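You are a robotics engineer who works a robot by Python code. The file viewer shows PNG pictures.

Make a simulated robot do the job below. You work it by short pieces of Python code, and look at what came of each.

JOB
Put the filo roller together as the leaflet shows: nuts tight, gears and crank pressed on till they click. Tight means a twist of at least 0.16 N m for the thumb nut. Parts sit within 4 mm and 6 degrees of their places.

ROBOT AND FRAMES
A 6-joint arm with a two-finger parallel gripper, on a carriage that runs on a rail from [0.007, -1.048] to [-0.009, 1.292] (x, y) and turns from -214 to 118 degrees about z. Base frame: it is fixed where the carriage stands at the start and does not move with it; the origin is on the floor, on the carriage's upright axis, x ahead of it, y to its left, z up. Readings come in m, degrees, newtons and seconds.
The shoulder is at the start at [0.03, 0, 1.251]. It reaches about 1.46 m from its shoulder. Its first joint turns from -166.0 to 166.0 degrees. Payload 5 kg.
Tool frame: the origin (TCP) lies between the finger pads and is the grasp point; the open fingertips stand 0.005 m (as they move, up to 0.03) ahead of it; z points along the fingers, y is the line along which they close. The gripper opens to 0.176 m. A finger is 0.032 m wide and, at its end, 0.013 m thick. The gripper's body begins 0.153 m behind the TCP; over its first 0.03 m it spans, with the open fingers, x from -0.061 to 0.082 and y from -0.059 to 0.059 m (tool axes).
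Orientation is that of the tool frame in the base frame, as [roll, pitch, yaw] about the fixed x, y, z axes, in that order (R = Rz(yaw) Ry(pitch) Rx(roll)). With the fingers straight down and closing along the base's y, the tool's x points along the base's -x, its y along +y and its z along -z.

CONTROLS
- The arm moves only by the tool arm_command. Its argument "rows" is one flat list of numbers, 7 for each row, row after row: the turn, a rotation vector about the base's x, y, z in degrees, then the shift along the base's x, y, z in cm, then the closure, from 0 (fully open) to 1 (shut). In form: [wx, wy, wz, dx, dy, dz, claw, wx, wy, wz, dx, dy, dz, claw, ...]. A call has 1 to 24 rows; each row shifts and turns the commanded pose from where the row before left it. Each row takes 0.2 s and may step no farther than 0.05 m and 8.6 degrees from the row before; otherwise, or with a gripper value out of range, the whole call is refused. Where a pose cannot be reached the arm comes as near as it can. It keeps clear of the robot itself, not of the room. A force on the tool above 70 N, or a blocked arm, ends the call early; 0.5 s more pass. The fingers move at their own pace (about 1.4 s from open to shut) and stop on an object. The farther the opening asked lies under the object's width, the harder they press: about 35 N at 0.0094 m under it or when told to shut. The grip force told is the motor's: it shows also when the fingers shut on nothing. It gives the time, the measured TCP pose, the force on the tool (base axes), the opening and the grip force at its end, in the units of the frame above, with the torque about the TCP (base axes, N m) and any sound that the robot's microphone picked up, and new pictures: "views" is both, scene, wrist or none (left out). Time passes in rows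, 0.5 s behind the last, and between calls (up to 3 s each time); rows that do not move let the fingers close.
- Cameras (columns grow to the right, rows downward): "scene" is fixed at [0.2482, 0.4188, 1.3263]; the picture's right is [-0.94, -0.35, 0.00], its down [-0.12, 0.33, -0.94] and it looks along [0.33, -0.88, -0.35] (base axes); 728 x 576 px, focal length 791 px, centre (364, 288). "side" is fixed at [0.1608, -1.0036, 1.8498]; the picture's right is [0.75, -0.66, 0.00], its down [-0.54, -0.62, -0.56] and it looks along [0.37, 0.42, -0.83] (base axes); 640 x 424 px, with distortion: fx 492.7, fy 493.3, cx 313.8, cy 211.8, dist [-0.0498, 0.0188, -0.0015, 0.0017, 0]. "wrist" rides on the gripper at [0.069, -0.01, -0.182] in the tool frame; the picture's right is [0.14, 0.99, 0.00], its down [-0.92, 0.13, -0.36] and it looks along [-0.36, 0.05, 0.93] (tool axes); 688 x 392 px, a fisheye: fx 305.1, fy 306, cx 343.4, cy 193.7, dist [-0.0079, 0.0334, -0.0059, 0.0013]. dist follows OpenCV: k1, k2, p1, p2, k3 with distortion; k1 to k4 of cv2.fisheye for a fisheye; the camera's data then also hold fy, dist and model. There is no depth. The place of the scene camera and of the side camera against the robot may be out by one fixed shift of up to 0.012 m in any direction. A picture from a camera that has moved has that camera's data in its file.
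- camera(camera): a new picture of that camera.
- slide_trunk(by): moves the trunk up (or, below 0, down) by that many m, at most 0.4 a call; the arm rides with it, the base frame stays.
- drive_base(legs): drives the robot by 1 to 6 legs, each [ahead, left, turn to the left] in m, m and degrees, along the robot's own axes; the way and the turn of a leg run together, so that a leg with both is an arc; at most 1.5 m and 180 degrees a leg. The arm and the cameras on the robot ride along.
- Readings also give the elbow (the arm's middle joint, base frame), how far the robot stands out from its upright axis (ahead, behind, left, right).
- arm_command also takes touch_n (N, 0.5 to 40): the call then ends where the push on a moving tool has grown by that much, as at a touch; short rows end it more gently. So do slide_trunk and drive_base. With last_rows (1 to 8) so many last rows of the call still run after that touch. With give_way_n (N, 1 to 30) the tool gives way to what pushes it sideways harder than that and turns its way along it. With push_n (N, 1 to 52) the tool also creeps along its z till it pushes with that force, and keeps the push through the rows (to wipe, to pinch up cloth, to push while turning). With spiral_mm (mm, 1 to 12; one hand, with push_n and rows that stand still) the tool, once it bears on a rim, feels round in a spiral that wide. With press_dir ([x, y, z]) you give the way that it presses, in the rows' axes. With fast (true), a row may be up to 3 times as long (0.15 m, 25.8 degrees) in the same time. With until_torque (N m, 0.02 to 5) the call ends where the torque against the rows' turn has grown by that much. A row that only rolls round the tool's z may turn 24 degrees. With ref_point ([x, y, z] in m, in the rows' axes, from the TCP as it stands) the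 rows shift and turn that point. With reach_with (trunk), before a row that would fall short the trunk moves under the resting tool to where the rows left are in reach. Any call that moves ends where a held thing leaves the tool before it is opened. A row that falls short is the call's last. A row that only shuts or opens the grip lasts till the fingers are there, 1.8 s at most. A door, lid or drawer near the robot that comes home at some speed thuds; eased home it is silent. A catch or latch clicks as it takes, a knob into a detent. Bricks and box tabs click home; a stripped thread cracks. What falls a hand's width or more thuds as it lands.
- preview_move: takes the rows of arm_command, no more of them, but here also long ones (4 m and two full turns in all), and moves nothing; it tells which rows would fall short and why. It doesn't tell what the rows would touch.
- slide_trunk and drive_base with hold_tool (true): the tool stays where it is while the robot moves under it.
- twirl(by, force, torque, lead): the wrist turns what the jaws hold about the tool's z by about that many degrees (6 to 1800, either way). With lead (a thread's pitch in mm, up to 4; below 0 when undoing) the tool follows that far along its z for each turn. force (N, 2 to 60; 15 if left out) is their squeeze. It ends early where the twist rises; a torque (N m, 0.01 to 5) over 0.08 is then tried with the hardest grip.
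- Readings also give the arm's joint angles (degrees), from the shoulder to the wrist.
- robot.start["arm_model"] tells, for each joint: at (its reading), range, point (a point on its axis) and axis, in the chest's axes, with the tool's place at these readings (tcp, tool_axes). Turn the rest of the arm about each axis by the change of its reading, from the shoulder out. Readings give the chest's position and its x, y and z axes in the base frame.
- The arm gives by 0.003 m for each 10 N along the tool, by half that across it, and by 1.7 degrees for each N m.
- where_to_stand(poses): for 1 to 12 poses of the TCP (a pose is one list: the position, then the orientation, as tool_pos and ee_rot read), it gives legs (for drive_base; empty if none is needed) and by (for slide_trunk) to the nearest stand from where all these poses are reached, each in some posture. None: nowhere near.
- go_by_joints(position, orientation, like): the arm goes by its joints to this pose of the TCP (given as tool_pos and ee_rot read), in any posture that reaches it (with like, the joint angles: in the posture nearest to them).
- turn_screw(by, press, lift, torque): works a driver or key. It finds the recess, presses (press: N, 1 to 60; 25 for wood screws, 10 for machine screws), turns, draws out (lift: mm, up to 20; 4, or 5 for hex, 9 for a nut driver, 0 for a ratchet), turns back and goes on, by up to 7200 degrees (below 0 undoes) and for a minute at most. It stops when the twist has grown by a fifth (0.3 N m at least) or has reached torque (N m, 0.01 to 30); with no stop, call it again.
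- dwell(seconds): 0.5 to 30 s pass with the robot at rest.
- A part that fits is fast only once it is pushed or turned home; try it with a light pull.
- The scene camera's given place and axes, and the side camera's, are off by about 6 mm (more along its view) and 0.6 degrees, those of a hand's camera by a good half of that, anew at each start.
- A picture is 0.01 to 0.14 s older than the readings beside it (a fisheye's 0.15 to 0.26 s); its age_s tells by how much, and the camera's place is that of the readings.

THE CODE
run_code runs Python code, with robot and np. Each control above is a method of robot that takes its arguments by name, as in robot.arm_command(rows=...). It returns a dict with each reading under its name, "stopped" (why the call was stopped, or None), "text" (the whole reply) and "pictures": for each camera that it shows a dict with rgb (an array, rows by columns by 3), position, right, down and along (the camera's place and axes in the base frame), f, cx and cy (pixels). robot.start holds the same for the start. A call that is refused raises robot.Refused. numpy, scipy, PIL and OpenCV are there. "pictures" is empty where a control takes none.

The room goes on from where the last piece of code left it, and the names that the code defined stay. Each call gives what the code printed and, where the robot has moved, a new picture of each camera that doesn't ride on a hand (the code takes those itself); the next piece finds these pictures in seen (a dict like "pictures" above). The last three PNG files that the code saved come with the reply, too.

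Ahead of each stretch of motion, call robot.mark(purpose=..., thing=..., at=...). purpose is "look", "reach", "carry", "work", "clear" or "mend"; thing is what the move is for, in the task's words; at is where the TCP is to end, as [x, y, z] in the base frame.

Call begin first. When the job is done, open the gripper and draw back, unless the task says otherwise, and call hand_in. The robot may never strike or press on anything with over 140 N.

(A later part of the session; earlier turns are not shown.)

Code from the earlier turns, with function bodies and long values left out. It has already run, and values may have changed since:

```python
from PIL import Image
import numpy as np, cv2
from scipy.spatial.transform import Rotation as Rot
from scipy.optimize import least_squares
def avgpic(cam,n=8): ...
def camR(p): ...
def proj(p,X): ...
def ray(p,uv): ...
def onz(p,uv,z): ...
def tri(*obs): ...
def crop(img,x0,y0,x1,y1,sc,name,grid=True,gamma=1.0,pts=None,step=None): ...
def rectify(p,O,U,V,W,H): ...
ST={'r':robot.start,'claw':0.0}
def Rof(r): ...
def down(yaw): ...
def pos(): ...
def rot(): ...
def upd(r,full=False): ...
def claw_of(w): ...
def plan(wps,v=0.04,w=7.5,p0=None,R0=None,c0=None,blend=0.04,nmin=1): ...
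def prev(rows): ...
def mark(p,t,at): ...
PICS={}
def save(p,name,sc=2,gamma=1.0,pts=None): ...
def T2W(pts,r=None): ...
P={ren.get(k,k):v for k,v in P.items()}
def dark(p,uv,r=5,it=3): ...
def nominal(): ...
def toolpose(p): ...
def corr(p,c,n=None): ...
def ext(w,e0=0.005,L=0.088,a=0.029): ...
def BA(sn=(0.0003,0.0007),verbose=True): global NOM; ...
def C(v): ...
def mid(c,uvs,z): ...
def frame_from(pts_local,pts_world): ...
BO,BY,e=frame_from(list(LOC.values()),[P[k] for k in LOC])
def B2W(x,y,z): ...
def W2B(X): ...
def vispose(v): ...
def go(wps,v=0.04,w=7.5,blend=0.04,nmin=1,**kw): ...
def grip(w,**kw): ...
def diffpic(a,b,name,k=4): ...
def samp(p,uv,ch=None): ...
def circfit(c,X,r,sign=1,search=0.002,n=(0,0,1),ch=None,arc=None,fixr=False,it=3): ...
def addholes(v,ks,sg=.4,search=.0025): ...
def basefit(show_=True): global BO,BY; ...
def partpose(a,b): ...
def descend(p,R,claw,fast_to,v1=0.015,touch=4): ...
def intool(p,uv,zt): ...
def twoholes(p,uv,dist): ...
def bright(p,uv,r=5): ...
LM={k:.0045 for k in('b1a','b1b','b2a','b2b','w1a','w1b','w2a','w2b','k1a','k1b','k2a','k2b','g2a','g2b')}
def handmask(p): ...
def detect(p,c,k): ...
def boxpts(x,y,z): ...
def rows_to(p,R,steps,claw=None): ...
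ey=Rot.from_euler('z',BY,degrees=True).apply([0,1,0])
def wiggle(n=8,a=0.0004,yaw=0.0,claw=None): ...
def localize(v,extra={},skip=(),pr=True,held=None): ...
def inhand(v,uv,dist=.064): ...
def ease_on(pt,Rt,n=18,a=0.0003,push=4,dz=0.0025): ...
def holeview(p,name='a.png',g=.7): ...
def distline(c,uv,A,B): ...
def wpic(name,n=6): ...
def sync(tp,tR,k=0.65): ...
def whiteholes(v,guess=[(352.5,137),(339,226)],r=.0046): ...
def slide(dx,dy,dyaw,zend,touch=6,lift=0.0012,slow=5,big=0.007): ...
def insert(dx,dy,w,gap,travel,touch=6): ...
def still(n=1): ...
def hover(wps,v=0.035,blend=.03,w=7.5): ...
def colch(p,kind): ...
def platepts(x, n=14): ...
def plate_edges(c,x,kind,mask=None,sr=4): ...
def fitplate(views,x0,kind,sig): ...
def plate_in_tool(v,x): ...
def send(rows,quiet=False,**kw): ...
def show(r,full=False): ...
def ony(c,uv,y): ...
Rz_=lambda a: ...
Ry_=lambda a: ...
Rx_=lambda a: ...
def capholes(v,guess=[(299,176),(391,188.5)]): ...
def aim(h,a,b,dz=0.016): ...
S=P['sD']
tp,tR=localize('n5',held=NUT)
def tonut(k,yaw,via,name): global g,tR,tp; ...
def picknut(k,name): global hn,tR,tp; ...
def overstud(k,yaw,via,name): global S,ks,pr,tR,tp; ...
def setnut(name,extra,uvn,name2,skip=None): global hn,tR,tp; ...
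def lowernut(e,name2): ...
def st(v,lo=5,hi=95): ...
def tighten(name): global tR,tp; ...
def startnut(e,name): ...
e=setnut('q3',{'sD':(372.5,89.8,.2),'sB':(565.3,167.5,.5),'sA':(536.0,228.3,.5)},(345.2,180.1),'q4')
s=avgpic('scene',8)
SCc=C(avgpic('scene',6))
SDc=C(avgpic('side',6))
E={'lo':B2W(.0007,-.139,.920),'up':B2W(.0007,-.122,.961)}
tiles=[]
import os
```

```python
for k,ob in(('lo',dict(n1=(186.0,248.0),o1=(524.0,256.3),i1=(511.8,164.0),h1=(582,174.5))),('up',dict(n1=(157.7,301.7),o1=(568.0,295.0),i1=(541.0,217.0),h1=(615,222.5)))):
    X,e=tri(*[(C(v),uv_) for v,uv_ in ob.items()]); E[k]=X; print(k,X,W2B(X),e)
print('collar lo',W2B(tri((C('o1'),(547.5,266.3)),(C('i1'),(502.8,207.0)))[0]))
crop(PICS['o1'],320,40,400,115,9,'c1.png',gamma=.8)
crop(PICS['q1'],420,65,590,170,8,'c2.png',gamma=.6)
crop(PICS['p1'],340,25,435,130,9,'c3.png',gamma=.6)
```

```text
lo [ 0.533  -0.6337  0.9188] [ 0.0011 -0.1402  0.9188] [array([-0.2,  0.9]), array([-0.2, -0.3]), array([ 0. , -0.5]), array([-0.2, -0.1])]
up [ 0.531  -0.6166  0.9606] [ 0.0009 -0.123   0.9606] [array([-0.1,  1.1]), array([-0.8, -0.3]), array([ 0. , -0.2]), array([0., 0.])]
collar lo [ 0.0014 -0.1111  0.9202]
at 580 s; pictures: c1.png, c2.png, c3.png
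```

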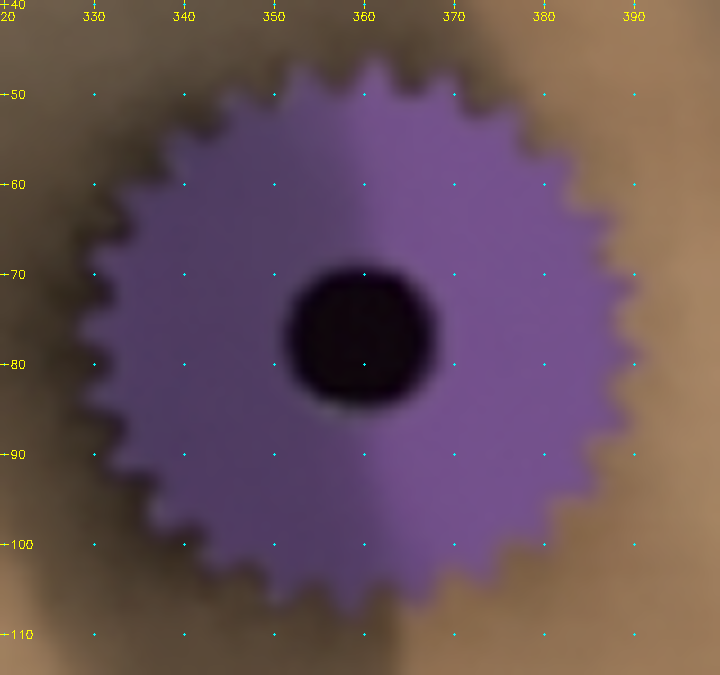

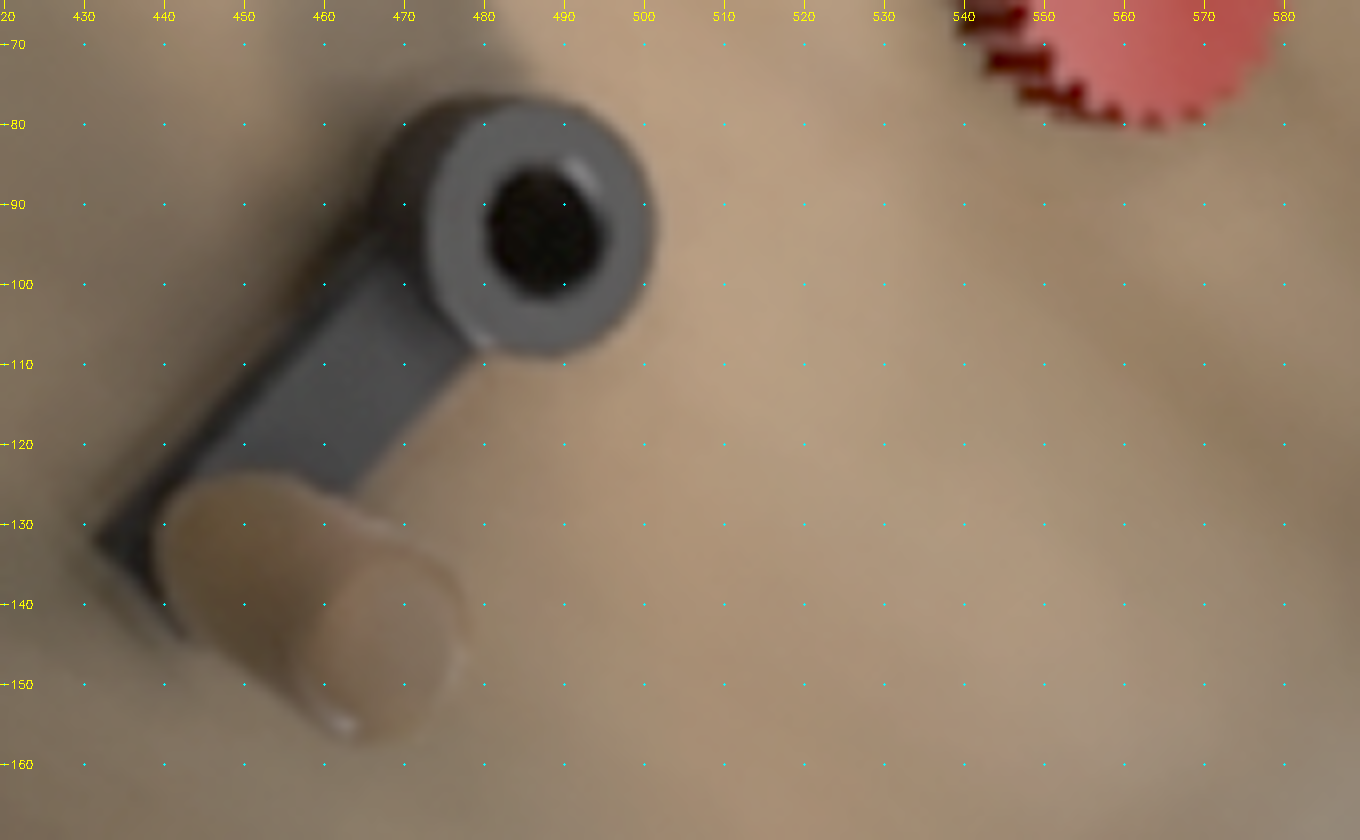

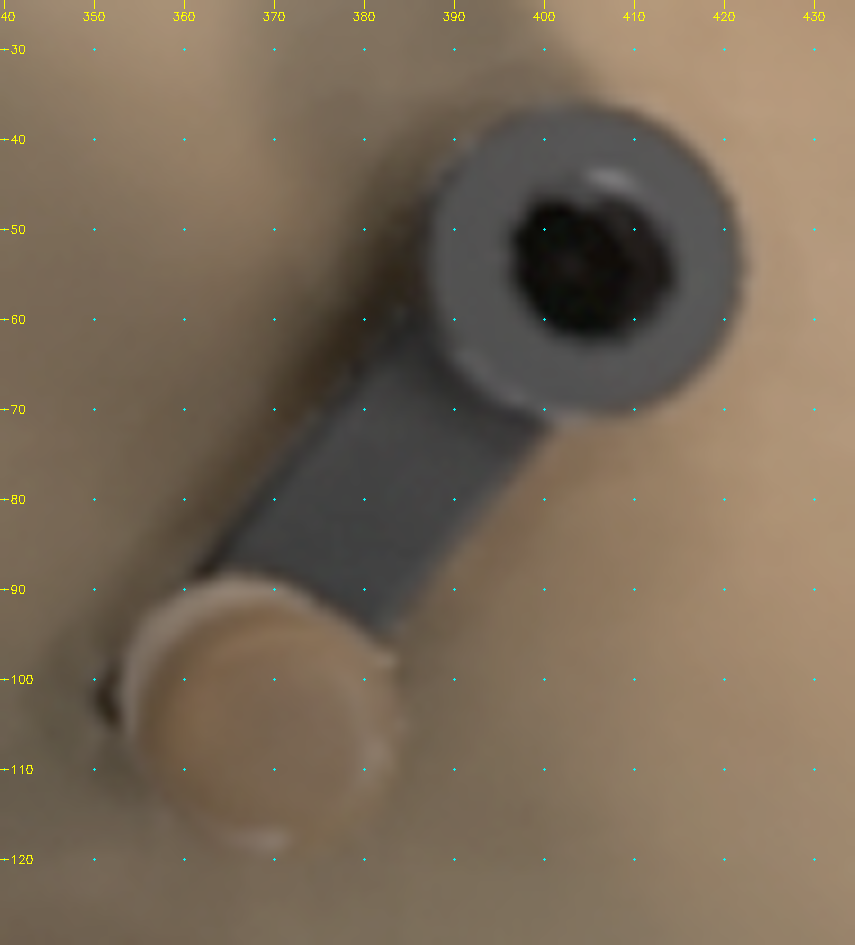

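```python
am=robot.start['arm_model']; print(am if len(str(am))<3000 else str(am)[:3000])
print(ST['r']['text'])
for k,ob in(('htop',dict(p1=(369.5,105.0),q1=(467.3,145.5),o1=(290.5,320.5))),('hub',dict(p1=(404.7,53.5),q1=(487.2,93.0),o1=(329.8,266)))):
    X,e=tri(*[(C(v),uv_) for v,uv_ in ob.items()]); print(k,X,e); E[k]=X
crop(PICS['o1'],260,235,355,345,9,'c3.png',gamma=.6)
crop(PICS['SC'],300,225,420,300,10,'c1.png',gamma=.6)
```

```text
{'at': [88.28, 23.54, 0.0, 113.4, -0.01, 43.05, -88.28], 'range': [[-164.0, 164.0], [-84.0, 118.0], [0.0, 0.0], [2.0, 147.0], [-164.0, 164.0], [-115.0, 115.0], [-172.0, 172.0]], 'point': [[0.03, 0.0, -0.178], [0.03, 0.0, 0.0], [0.0323, -0.0778, 0.1787], [0.039, -0.3006, 0.5776], [0.0431, -0.4362, 0.4983], [0.0496, -0.6545, 0.2646], [0.0496, -0.6545, 0.1946]], 'axis': [[0.0, 0.0, -1.0], [0.9996, 0.0299, 0.0], [0.0, 0.0, 0.0], [0.9996, 0.0299, 0.0], [0.0204, -0.6824, -0.7307], [0.9995, 0.03, -0.0001], [-0.0001, -0.0001, -1.0]], 'slides': [False, False, False, False, False, False, False], 'tcp': [0.0496, -0.6545, -0.0684], 'tool_axes': [[-1.0, 0.0, 0.0001], [0.0, 1.0, -0.0001], [-0.0001, -0.0001, -1.0]]}
time: 580.5
tool_pos: [0.5578, -0.5847, 1.0219]
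ee_rot: [-179.9, -0.2, 83.2]
contact_force: [0.0, -0.2, -0.2]
mean force: [0.27, -0.07, -0.04]
torque: [0.02, -0.04, -0.01]
width: 0.0404
grip_force: 0.1
joint angles: [3.4, 12.1, 0.0, 126.5, 0.3, 41.4, 93.5]
elbow: [0.2112, -0.5663, 1.6803]
trunk travel left (down, up): [-0.019, 0.331]
robot x, y, heading: [0.0026, -0.5595, 0.1]
stands out: [0.618, 0.247, 2.08, 0.72]
chest position: [0.0043, -0.5594, 1.0522]
chest axes: [[1.0, 0.0061, 0.0], [-0.0061, 1.0, 0.0], [0.0, 0.0, 1.0]]
fingers rolled: 1022.0
strokes: 8
stopped: the twist at the wrist rose to the torque asked for
htop [ 0.6795 -0.7579  0.9023] [array([0.3, 0.5]), array([ 0.2, -0.4]), array([-0.3, -0.1])]
hub [ 0.637  -0.7437  0.8641] [array([0.2, 0. ]), array([0. , 0.1]), array([-0.2, -0.1])]
at 580 s; pictures: c3.png, c1.png
```

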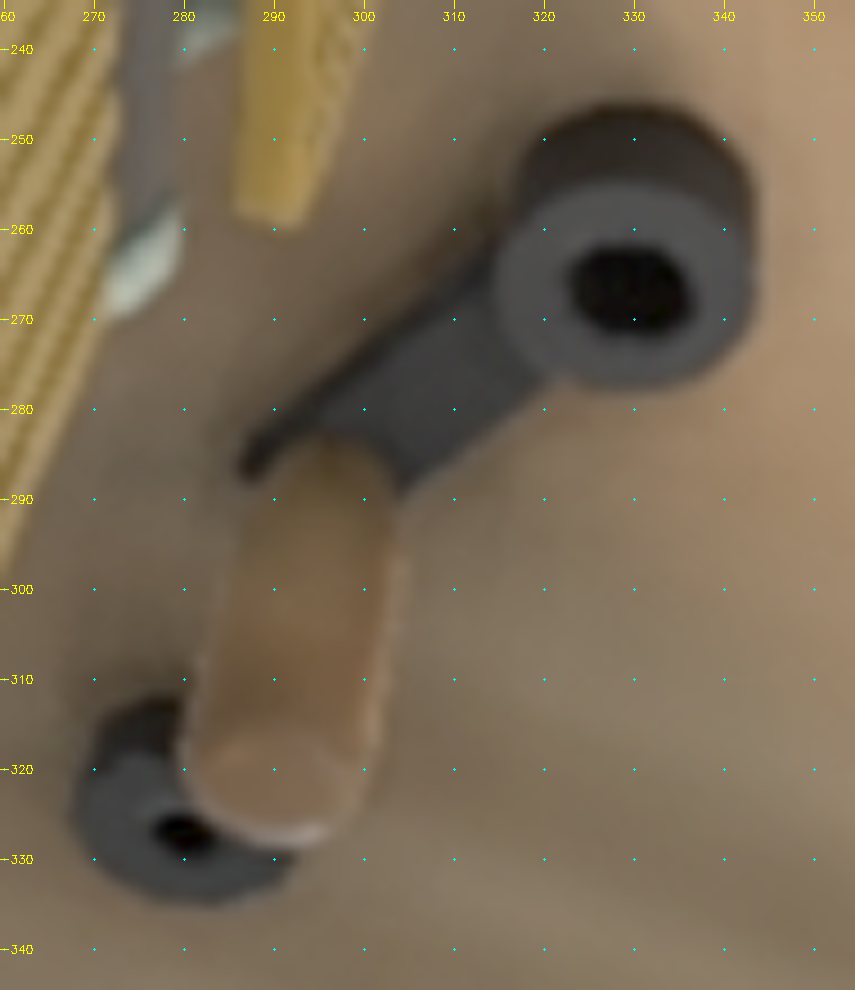

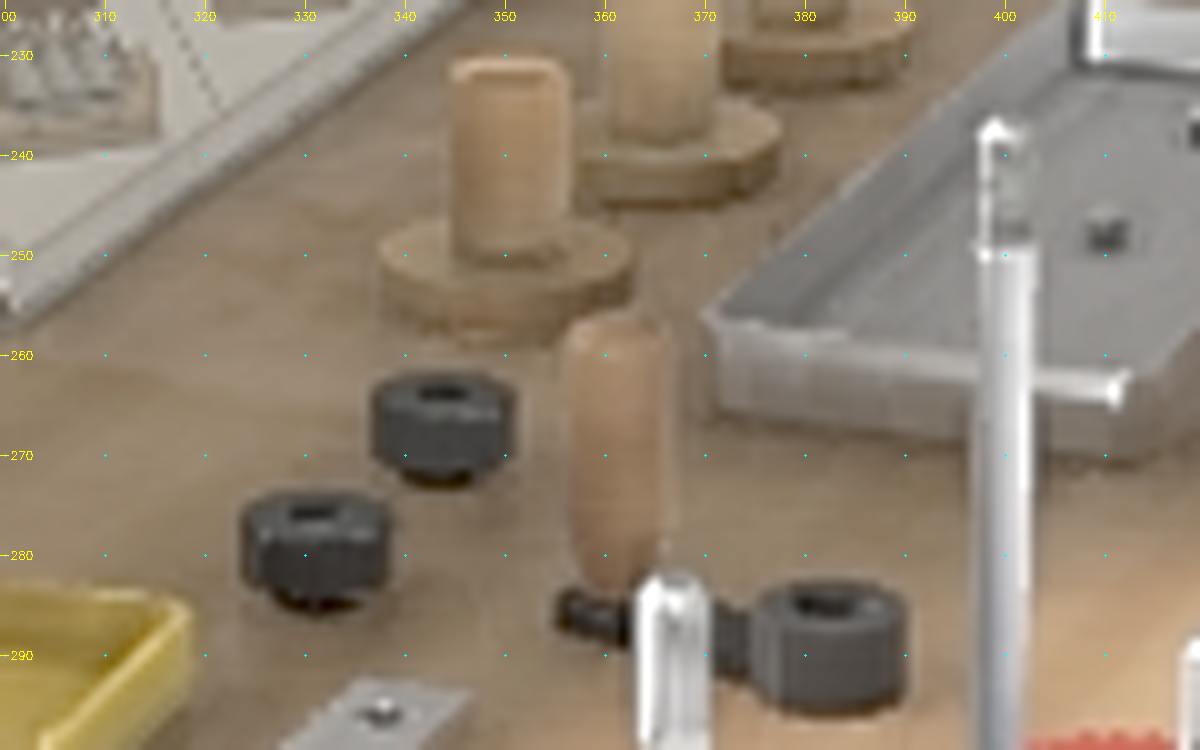

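```python
AT=np.array(am['at']); PT=np.array(am['point']); AX=np.array(am['axis']); TCP0=np.array(am['tcp']); RT0=np.array(am['tool_axes']).T
CH=np.array([0.0043,-0.5594,1.0522]); RCH=Rot.from_euler('z',0.35,degrees=True)
def fk(q):
    R=Rot.identity(); t=np.zeros(3); pts=[]
    for i in range(7):
        pts.append(R.apply(PT[i])+t)
        if i==2: continue
        Ri=Rot.from_rotvec(AX[i]/np.linalg.norm(AX[i])*np.radians(q[i]-AT[i])); t=R.apply(PT[i]-Ri.apply(PT[i]))+t; R=R*Ri
    return CH+RCH.apply(R.apply(TCP0)+t),RCH*R*Rot.from_matrix(RT0),CH+RCH.apply(np.array(pts))
def ik(p,R,q0):
    def f(x):
        q=np.r_[x[:2],0,x[2:]]; a,b,_=fk(q); return np.r_[(a-p)*10,(b*R.inv()).as_rotvec(),(x-x0)*1e-5]
    x0=np.r_[q0[:2],q0[3:]]; s=least_squares(f,x0); return np.r_[s.x[:2],0,s.x[2:]]
a,b,pts=fk(ST['r']['joint angles']); print(a,b.as_euler('xyz',degrees=True),pts[3])
def boxgrid(x,y,z,st=.008):
    gx=[np.linspace(a,b,max(2,int(abs(b-a)/st)+1)) for a,b in(x,y,z)]; G=np.stack(np.meshgrid(*gx,indexing='ij'),-1)
    m=np.zeros(G.shape[:3],bool); m[[0,-1]]=True; m[:,[0,-1]]=True; m[:,:,[0,-1]]=True; return G[m]
def handpts(w):
    e=ext(w)+.002; F=[]
    for s in(1,-1):
        F+=[boxgrid((-.016,.016),(s*w/2,s*(w/2+.013)),(e,e-.04),.004),boxgrid((-.021,.021),(s*(w/2+.002),s*(w/2+.0285)),(e-.03,e-.103))]
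        for u in np.linspace(0,1,8): F.append(boxgrid((-.019,.019),(s*((1-u)*(w/2+.003)+u*.025),s*((1-u)*(w/2+.026)+u*.052)),(e-.1+u*(-.053-e),)*2))
    body=[boxgrid((-.061,.05),(-.062,.062),(-.153,-.25)),boxgrid((.05,.105),(-.035,.015),(-.165,-.23))]
    th=np.linspace(0,2*np.pi,24); body.append(np.array([(.058*np.cos(t),.058*np.sin(t),z) for t in th for z in np.arange(-.25,-.395,-.012)]))
    return np.vstack(F),np.vstack(body)
def dbox(X,lo,hi):
    d=np.maximum(np.array(lo)-X,X-np.array(hi)); return np.linalg.norm(np.maximum(d,0),axis=1)+np.minimum(d.max(1),0)
def dcyl(X,c,r,zt):
    a=np.hypot(X[:,0]-c[0],X[:,1]-c[1])-r; b=X[:,2]-zt; return np.hypot(np.maximum(a,0),np.maximum(b,0))+np.minimum(np.maximum(a,b),0)
OB={'core':lambda X:dbox(W2B(X),(-.046,-.110,.8),(.046,.11,1.002)),'chutes':lambda X:dbox(W2B(X),(-.092,-.077,.8),(.092,.078,.958)),'plate':lambda X:dbox(W2B(X),(-.076,-.118,.8),(.076,.118,.866)),
 'loshaft':lambda X:dbox(W2B(X),(-.005,-.141,.913),(.007,-.1,.925)),'upshaft':lambda X:dbox(W2B(X),(-.005,-.124,.955),(.007,-.1,.967)),
 'rod1':lambda X:dcyl(X,(.5125,-1.042),.005,1.052),'rod2':lambda X:dcyl(X,(.496,-1.19),.01,1.08),'feta':lambda X:dbox(X,(.43,-1.26,.8),(.57,-1.0,.89)),
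 'gtray':lambda X:dbox(X,(.61,-1.09,.8),(.705,-.857,.868)),'plunger':lambda X:dbox(X,(.72,-1.1,.8),(.79,-.895,.9)),'discs':lambda X:dbox(X,(.445,-.995,.8),(.575,-.864,.859)),
 'handle':lambda X:dcyl(X,E['htop'],.01,.903),'hub':lambda X:dcyl(X,E['hub'],.013,.865),'red':lambda X:dcyl(X,P['red'],.023,.863),'purple':lambda X:dcyl(X,P['purple'],.023,.863),
 'leaf':lambda X:dbox(X,(.835,-1.3,.8),(1.1,-.19,1.12)),'table':lambda X:X[:,2]-.850}
def check(rows,p0=None,R0=None,q0=None,skip=(),w=None,held=None,verbose=3):
    p=(ST['p'] if p0 is None else p0).copy(); R=ST['R'] if R0 is None else R0; q=np.array(ST['r']['joint angles'] if q0 is None else q0); best={}; Q=[q]
    for i,row in enumerate(rows):
        p=p+row[3:6]/100; R=Rot.from_rotvec(np.radians(row[:3]))*R; q=ik(p,R,q); Q.append(q); pts=fk(q)[2]
        F,B=handpts(w or 0.176*(1-row[6])); arm=pts[5]+np.linspace(0,1,20)[:,None]*(pts[4]-pts[5])
        parts=[('fing',p+R.apply(F),0),('body',p+R.apply(B),0),('arm',arm,.075)]+([('held',p+R.apply(held),0)] if held is not None else [])
        for nm,X,rad in parts:
            for k,f in OB.items():
                if k in skip: continue
                d=f(X).min()-rad
                if d<best.get((nm,k),(9,))[0]: best[nm,k]=(d,i)
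    print('close:',{f'{a}-{b}':(round(d*1000),i) for (a,b),(d,i) in sorted(best.items(),key=lambda x:x[1][0]) if d<.035})
    Q=np.array(Q); print(len(rows),'rows; max joint step',np.abs(np.diff(Q,axis=0)).max(0).round(0),'min',Q.min(0).round(0),'max',Q.max(0).round(0),'end',Q[-1].round(0))
    return p,R,q
def tilt(az,al): return Rot.from_euler('xyz',[180,al,az],degrees=True)
def pickpose(c,az,al,w,off=.003,clear=.0012):
    e=ext(w)+.002; a=np.radians(al); u=np.array([np.cos(np.radians(az)),np.sin(np.radians(az)),0])
    p=np.array([c[0],c[1],0])+u*(off-(.016*np.cos(a)-e*np.sin(a))); p[2]=.8503+clear+.016*np.sin(a)+e*np.cos(a); return p,tilt(az,al)
sync(tp,tR)
AL=27
for az in(20,35,50):
    pp,Rp=pickpose(P['purple'],az,AL,.058); p0=ST['p']
    wps=[(np.array([p0[0],p0[1],1.056]),None,None),(np.array([.52,-.72,1.04]),tilt((83+az)/2,AL*.4),claw_of(.058)),(pp+[0,0,.07],Rp,None),(pp,None,None)]
    print('az',az); a,b,q=check(plan(wps,.036,8,p0=ST['p'],R0=ST['R'],blend=.025))
    hg=Rp.inv().apply(P['purple']-[0,0,.012]-pp); Rpl=tilt(90+BY,AL-90); pl=E['up']-Rpl.apply(hg)
    wps=[(pp+[0,0,.06],None,None),(pl-.05*ey+[0,0,.01],Rpl,None),(pl,None,None)]
    check(plan(wps,.036,8,p0=a,R0=b,blend=.03,c0=claw_of(.045)),a,b,q,skip=('purple',),w=.045)
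```

```text
[ 0.5586 -0.5861  1.0218] [-179.983    -0.1986   83.2176] [ 0.2142 -0.5688  1.678 ]
az 20
close: {'fing-table': (2, 12), 'fing-purple': (6, 12), 'fing-core': (7, 0), 'fing-discs': (22, 12)}
13 rows; max joint step [2. 3. 0. 1. 3. 4. 8.] min [  3.  10.   0. 121. -21.  41.  94.] max [ 17.  31.   0. 126.   0.  57. 160.] end [ 17.  31.   0. 122. -21.  50. 160.]
close: {'fing-core': (14, 18), 'fing-upshaft': (16, 18), 'fing-table': (17, 0), 'fing-loshaft': (19, 18), 'arm-rod1': (22, 16), 'fing-discs': (35, 0)}
19 rows; max joint step [ 2.  3.  0.  3.  7.  4. 12.] min [ 17.  22.   0. 115. -21.  48.  17.] max [ 40.  39.   0. 124.  42.  82. 160.] end [ 36.  38.   0. 119.  42.  79.  17.]
az 35
close: {'fing-table': (2, 11), 'fing-purple': (6, 11), 'fing-core': (7, 0), 'fing-discs': (21, 11)}
12 rows; max joint step [2. 4. 0. 1. 4. 4. 9.] min [  3.  10.   0. 124. -28.  41.  94.] max [ 15.  30.   0. 126.   0.  53. 154.] end [ 15.  30.   0. 126. -28.  46. 154.]
close: {'fing-core': (14, 17), 'fing-upshaft': (16, 17), 'fing-table': (17, 0), 'fing-loshaft': (19, 17), 'arm-rod1': (22, 15), 'fing-discs': (34, 0)}
18 rows; max joint step [ 3.  3.  0.  3.  8.  5. 13.] min [ 14.  21.   0. 115. -28.  45.  17.] max [ 40.  39.   0. 126.  42.  82. 154.] end [ 36.  38.   0. 119.  42.  79.  17.]
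az 50
close: {'fing-table': (2, 11), 'fing-purple': (6, 11), 'fing-core': (6, 0), 'fing-discs': (23, 11), 'body-core': (35, 11)}
12 rows; max joint step [2. 4. 0. 1. 6. 3. 9.] min [  3.  10.   0. 125. -37.  41.  94.] max [ 12.  28.   0. 130.   0.  48. 150.] end [ 12.  28.   0. 130. -37.  42. 150.]
close: {'fing-core': (14, 16), 'fing-upshaft': (16, 16), 'fing-table': (17, 0), 'fing-loshaft': (19, 16), 'arm-rod1': (22, 14), 'fing-discs': (35, 0)}
17 rows; max joint step [ 3.  3.  0.  3. 10.  5. 14.] min [ 12.  20.   0. 115. -37.  41.  17.] max [ 40.  39.   0. 130.  42.  82. 150.] end [ 36.  38.   0. 119.  42.  79.  17.]
at 580 s; pictures: none, as the robot has not moved
```

```python
AL=30; az=45
pp,Rp=pickpose(P['purple'],az,AL,.058); p0=ST['p']
mark('clear','thumb nut',[p0[0],p0[1],1.05])
mark('reach','purple gear',pp)
wps=[(np.array([p0[0],p0[1],1.056]),None,None),(np.array([.52,-.72,1.04]),tilt((83+az)/2,AL*.4),claw_of(.058)),(pp+[0,0,.07],Rp,None),(pp+[0,0,.022],None,None)]
rows=plan(wps,.036,8,p0=ST['p'],R0=ST['R'],blend=.025); check(rows); prev(rows)
r=hover(wps,v=.036,blend=.025,w=8)
p=wpic('r1'); tp,tR=localize('r1'); save(p,'n1.png',gamma=.7,pts=proj(C('r1'),np.array([P[k] for k in LM])))
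```

```text
close: {'fing-core': (7, 0), 'fing-purple': (12, 10), 'fing-table': (23, 10)}
11 rows; max joint step [ 2.  4.  0.  1.  5.  3. 10.] min [  3.  10.   0. 125. -34.  41.  94.] max [ 12.  28.   0. 127.   0.  53. 152.] end [ 12.  28.   0. 127. -34.  48. 152.]
every row is in reach
t=583.2 p=[0.4911, -0.7929, 0.9072] rpy=[179.8, 30.2, 45.0] F=[-1.1, -0.2, -0.2] T=[-0.04, 0.0, 0.01] w=0.0576 grip=0.1 j=[11.6, 28.3, 0.0, 126.9, -34.4, 48.0, 152.2] 
r1 lm 2 rms 0.15 {} n [ 0.8 -3.3 -0.5  0.2 -0.2  0.6]
   tcp [ 0.4921 -0.7938  0.9072] base [-0.0567 -0.295   0.9072] rpy [179.69  30.1   44.97] vis-est mm [ 1.2 -1.2  0. ] [-0.26 -0.12  0.12]
at 583 s; pictures: scene, side, n1.png
```

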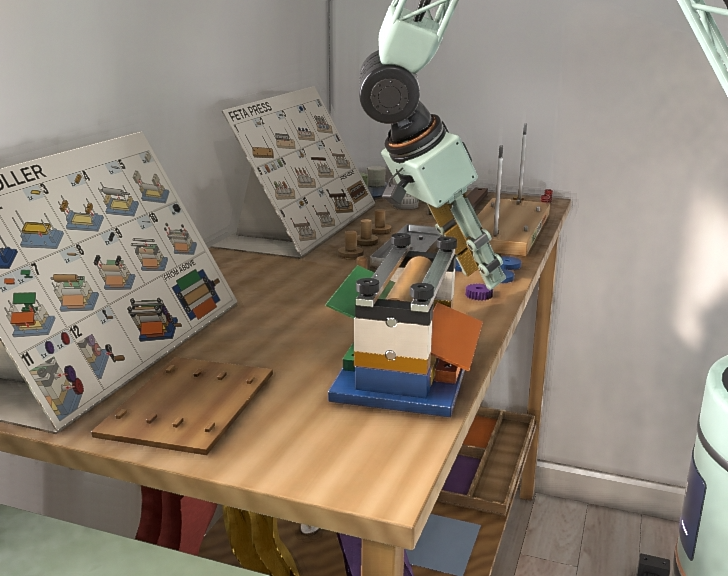

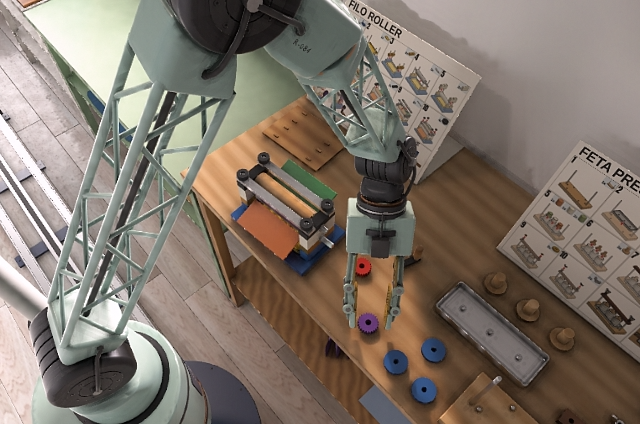

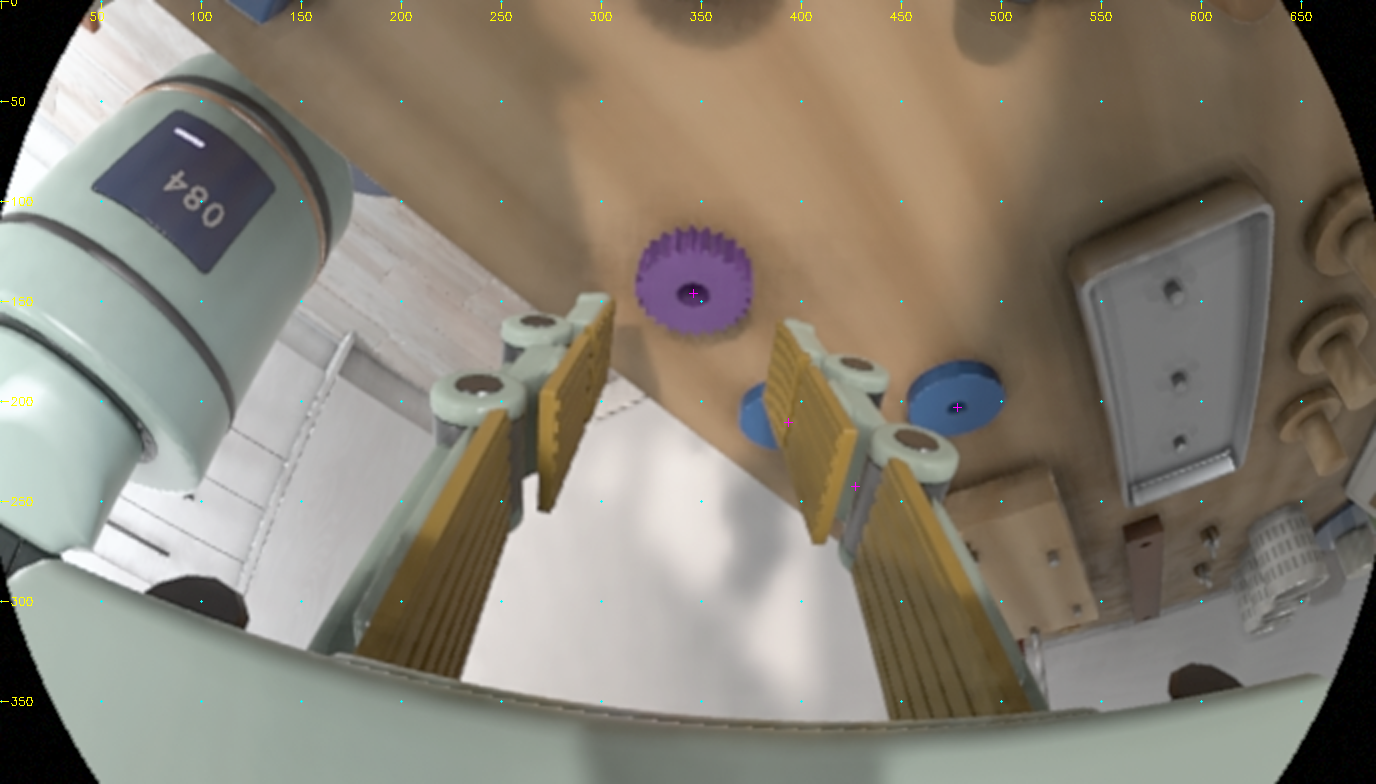

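```python
def ring(c,r,n=(0,0,1),N=24):
    n=np.array(n,float); a=np.cross(n,[1,0.1,0]); a/=np.linalg.norm(a); b=np.cross(n,a); t=np.linspace(0,2*np.pi,N,endpoint=False)
    return np.array(c)+r*(np.cos(t)[:,None]*a+np.sin(t)[:,None]*b)
c=C('r1'); crop(PICS['r1'],305,105,390,175,14,'c1.png',gamma=.7,pts=proj(c,np.vstack([ring(P['purple'],.0225),ring(P['purple'],.006,N=8),ring(P['purple']-[0,0,.0123],.0225)[::2]])))
```

```text
at 583 s; pictures: c1.png
```

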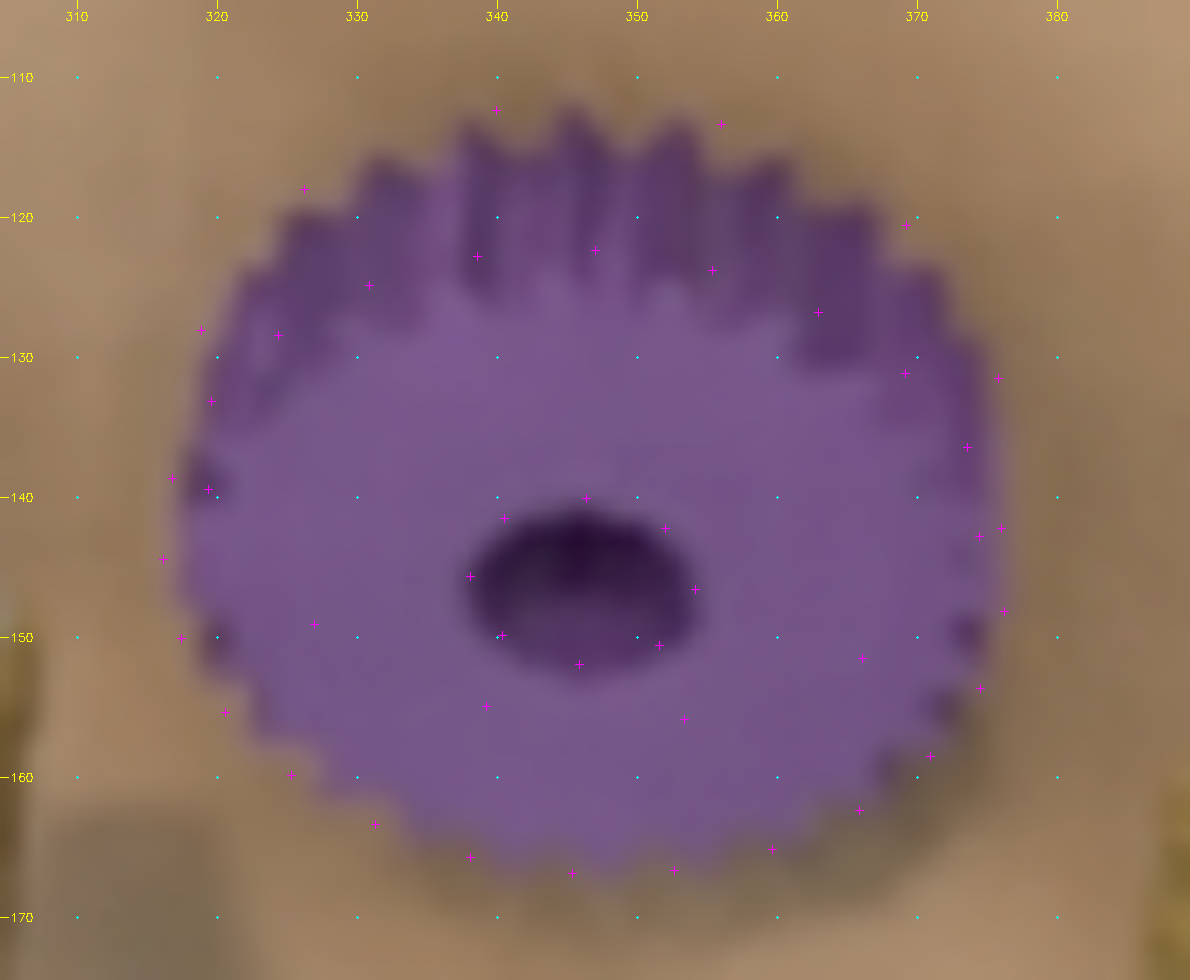

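```python
tp,tR=localize('r1',extra={'purple':(346.2,147.1,.2)})
sync(tp,tR)
pp,Rp=pickpose(P['purple'],az,AL,.058,off=.0035)
r=send(rows_to(pp,Rp,[.005,.006,.005,.003,.002,.0015]),touch_n=3.5)
p=wpic('r2',4); tp,tR=localize('r2',skip=('purple',)); print(tR.inv().apply(P['purple']-tp))
r=grip(0.030)
p=wpic('r3'); tp,tR=localize('r3',skip=('purple',)); c=C('r3')
crop(PICS['r3'],295,120,400,215,11,'c1.png',gamma=.7,pts=proj(c,np.vstack([ring(P['purple'],.0222),ring(P['purple'],.006,N=8)])))
s=avgpic('side',8); crop(s,345,290,400,345,16,'c2.png',gamma=.7)
```

```text
r1 lm 2 rms 0.17 {} n [ 1.3 -2.5 -0.5 -0.7 -0.7 -0.3]
   tcp [ 0.4926 -0.7929  0.9073] base [-0.0562 -0.2942  0.9073] rpy [179.62  30.12  44.88] vis-est mm [ 1.7 -0.3  0. ] [-0.31 -0.15  0.07]
t=584.8 p=[0.4894, -0.7912, 0.8843] rpy=[179.6, 30.0, 45.0] F=[0.0, -0.1, 0.3] T=[0.01, 0.0, 0.03] w=0.0576 grip=0.2 j=[11.6, 30.1, 0.0, 127.7, -35.8, 45.7, 154.3] 
   tcp [ 0.4899 -0.7899  0.8839] base [-0.0585 -0.2909  0.8839] rpy [179.72  30.06  45.  ] vis-est mm [-1.3  2.4 -1.3] [-0.21 -0.13  0.14]
[0.0062 0.0025 0.0211]
t=585.6 p=[0.4892, -0.7908, 0.8844] rpy=[-179.9, 29.9, 44.8] F=[0.6, -0.2, 0.5] T=[0.03, 0.0, 0.01] w=0.04 grip=32.4 j=[11.7, 30.1, 0.0, 127.6, -35.3, 45.8, 153.9] 
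   > mean force: [-0.08, 0.26, -0.06]
r3 lm 1 rms 0.06 {} n [-0.1 -0.5  1.  -0.7  0.1 -0. ]
   tcp [ 0.49   -0.7905  0.8857] base [-0.0585 -0.2915  0.8857] rpy [179.92  29.96  44.91] vis-est mm [-1.2  1.7  0.5] [-0.02 -0.08 -0.05]
at 586 s; pictures: scene, side, c1.png, c2.png
```

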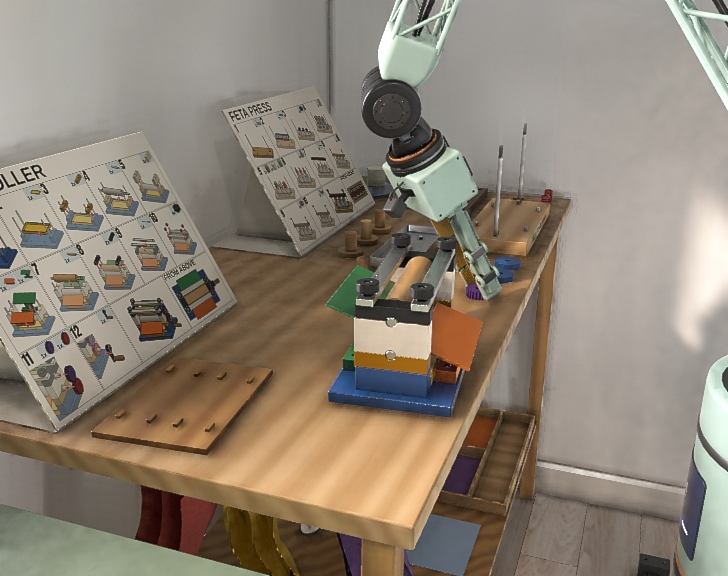

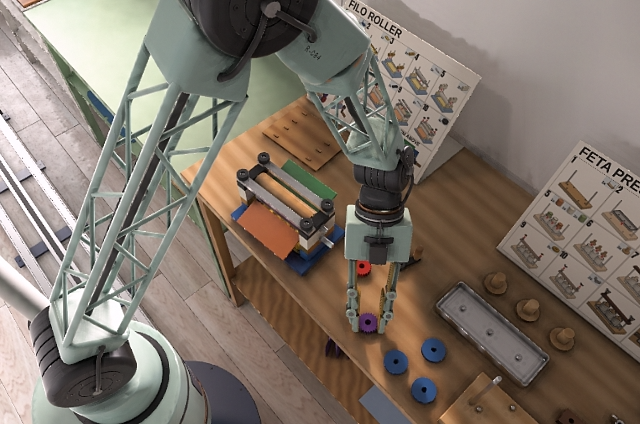

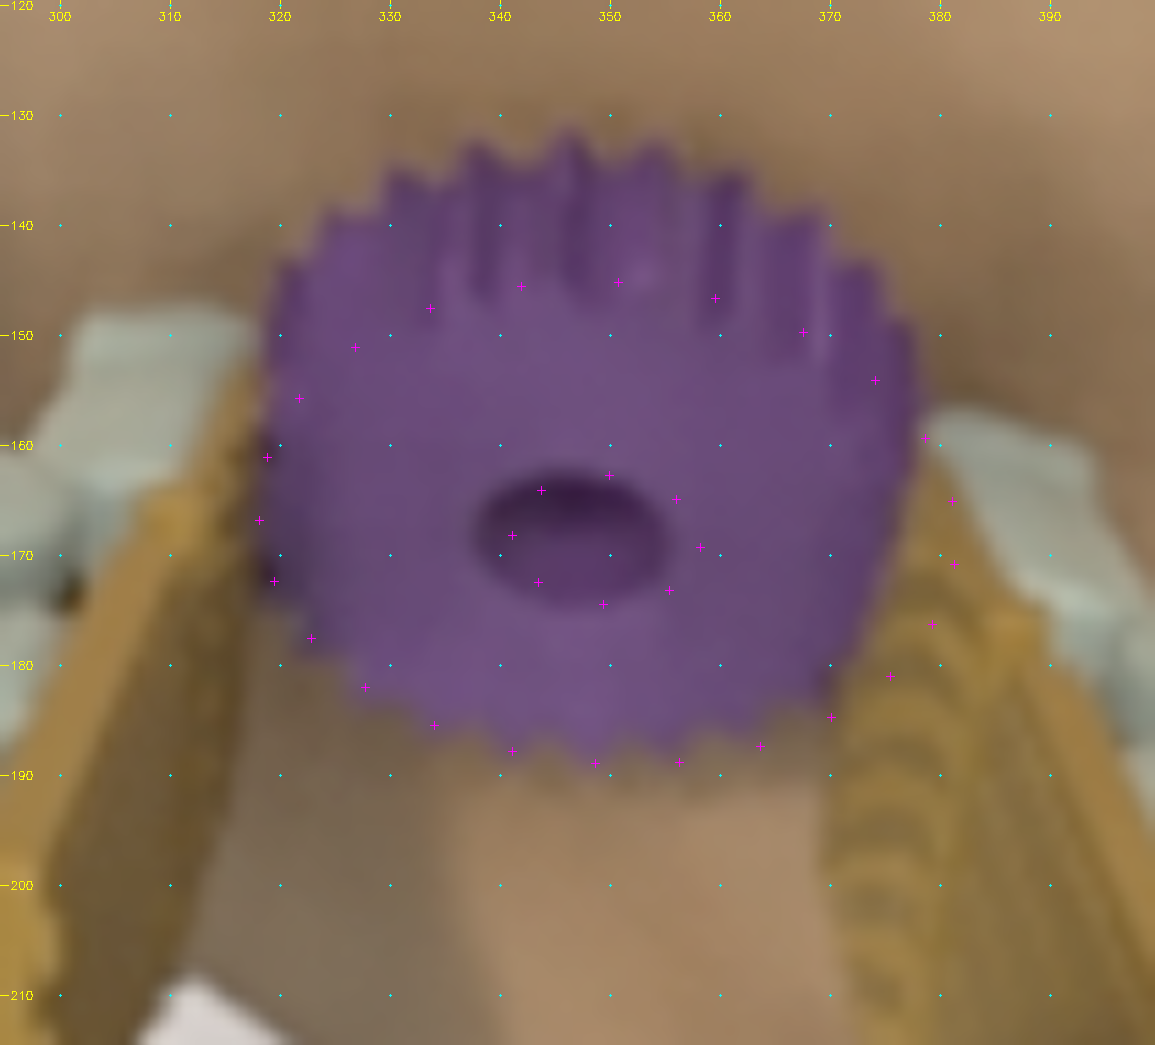

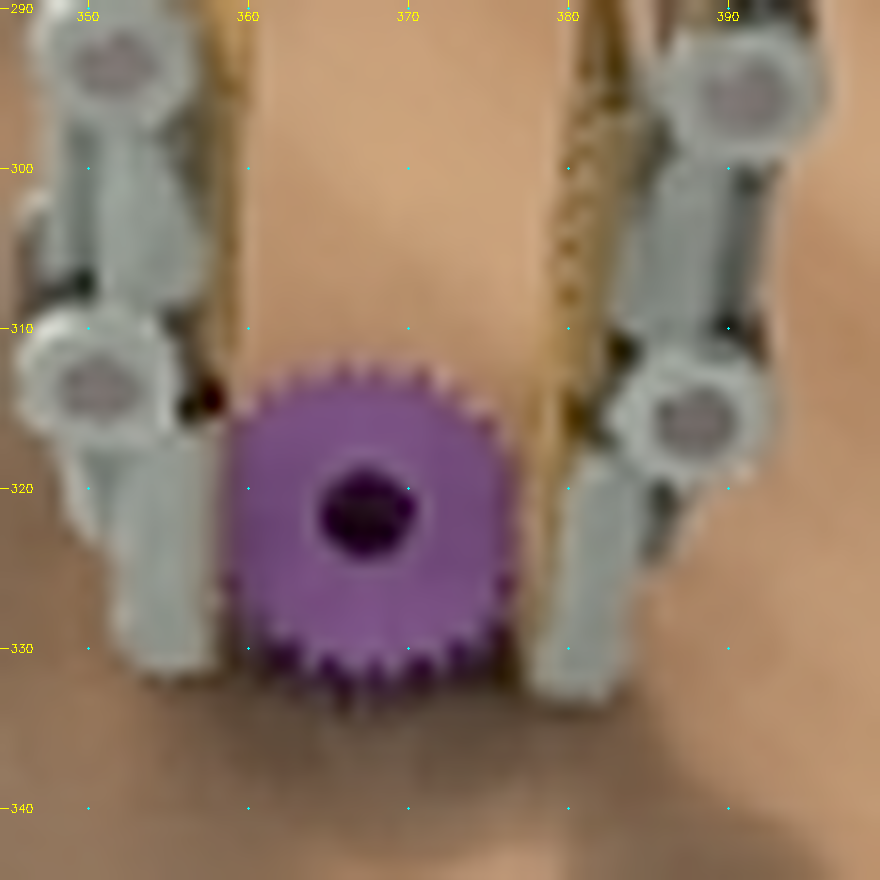

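```python
LM.pop('purple')
def gearinhand(name,uv,ztop,th):
    tp,tR=vispose(name); top=onz(C(name),uv,ztop); G={'top':tR.inv().apply(top-tp),'n':tR.inv().apply([0,0,1.])}; G['bot']=G['top']-th*G['n']; G['th']=th
    print({k:np.round(v,4) for k,v in G.items()}, 'bottom px',proj(C(name),top-[0,0,th])); return G
G=gearinhand('r3',(346.5,168.4),.8626,.0123)
def placeR(G,roll=0):
    R=tilt(90+BY,AL-90); n=R.apply(G['n']); ax=np.cross(n,-ey); return Rot.from_rotvec(ax)*R
Rpl=placeR(G); pl=E['up']-Rpl.apply(G['bot']); print(pl,Rpl.as_euler('xyz',degrees=True))
sync(tp,tR,k=.8); p0=ST['p']
GEAR=np.vstack([ring(G['top'],.023,G['n']),ring(G['bot'],.023,G['n'])])
mark('carry','purple gear',pl)
wps=[(p0+[0,0,.05],None,1.0),(pl-.036*ey,Rpl,None)]
ST['claw']=1.0
rows=plan(wps,.03,8,p0=ST['p'],R0=ST['R'],blend=.03); check(rows,skip=('purple',),w=.04,held=GEAR); prev(rows)
```

```text
{'top': array([ 0.0073, -0.0001,  0.0225]), 'n': array([-0.4994,  0.0012, -0.8664]), 'bot': array([ 0.0134, -0.0002,  0.0331]), 'th': np.float64(0.0123)} bottom px [[347.5679 156.0987]]
[ 0.5348 -0.6518  0.9655] [-180.      -60.041    96.0162]
close: {'held-table': (13, 0), 'fing-table': (15, 0), 'held-loshaft': (22, 15)}
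16 rows; max joint step [ 3.  3.  0.  2.  9.  5. 14.] min [ 11.  21.   0. 117. -35.  42.  18.] max [ 38.  38.   0. 128.  40.  79. 154.] end [ 38.  38.   0. 117.  40.  79.  18.]
every row is in reach
at 586 s; pictures: scene, side
```

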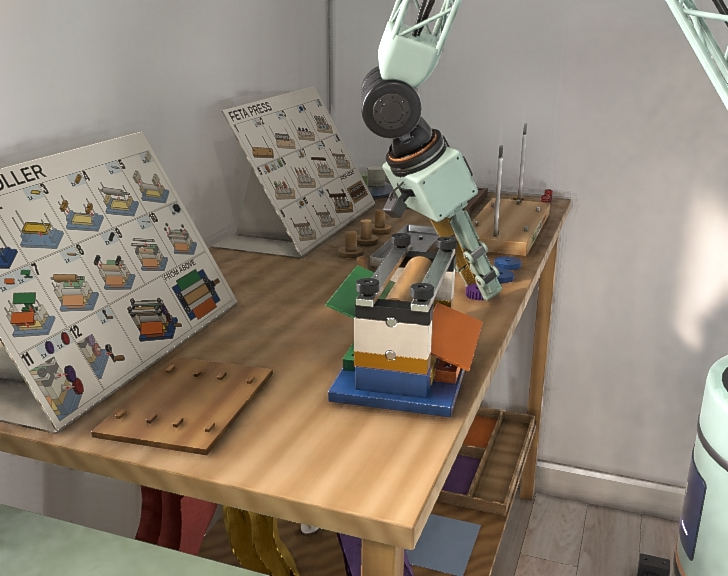

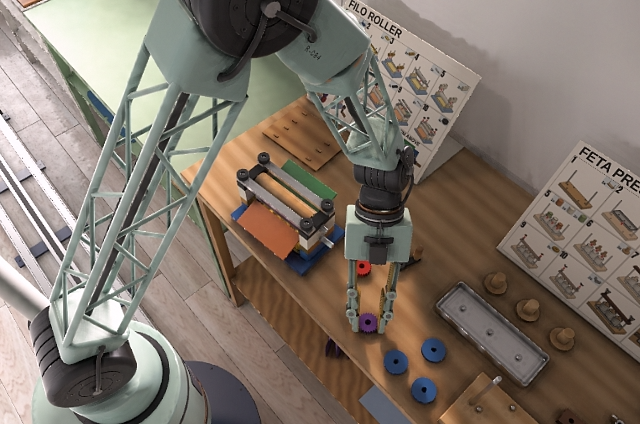

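```python
r=hover(wps,v=.03,blend=.03,w=8)
p=wpic('r4'); c=C('r4')
P['up']=E['up']; P['lo']=E['lo']
ks=('up','lo','sA','sB','sC','sD','eD1','eD2','eC1','eC2'); pr=proj(c,np.array([P[k] for k in ks])); print(dict(zip(ks,pr.round(1).tolist())))
save(p,'n1.png',gamma=.7,pts=pr)
crop(p,275,45,425,200,8,'c1.png',gamma=.7,pts=pr)
```

```text
t=589.3 p=[0.5387, -0.6895, 0.9656] rpy=[-179.3, -60.0, 95.5] F=[-0.1, 0.2, -0.3] T=[-0.01, 0.02, 0.0] w=0.04 grip=32.1 j=[38.2, 38.0, 0.0, 116.4, 39.2, 78.9, 18.9] 
{'up': [352.1, 123.3], 'lo': [345.0, 173.1], 'sA': [387.9, 5.5], 'sB': [339.7, -1.6], 'sC': [399.2, 70.6], 'sD': [320.4, 59.2], 'eD1': [330.3, 83.6], 'eD2': [305.2, 81.0], 'eC1': [408.3, 95.1], 'eC2': [384.6, 91.2]}
at 589 s; pictures: scene, side, n1.png, c1.png
```

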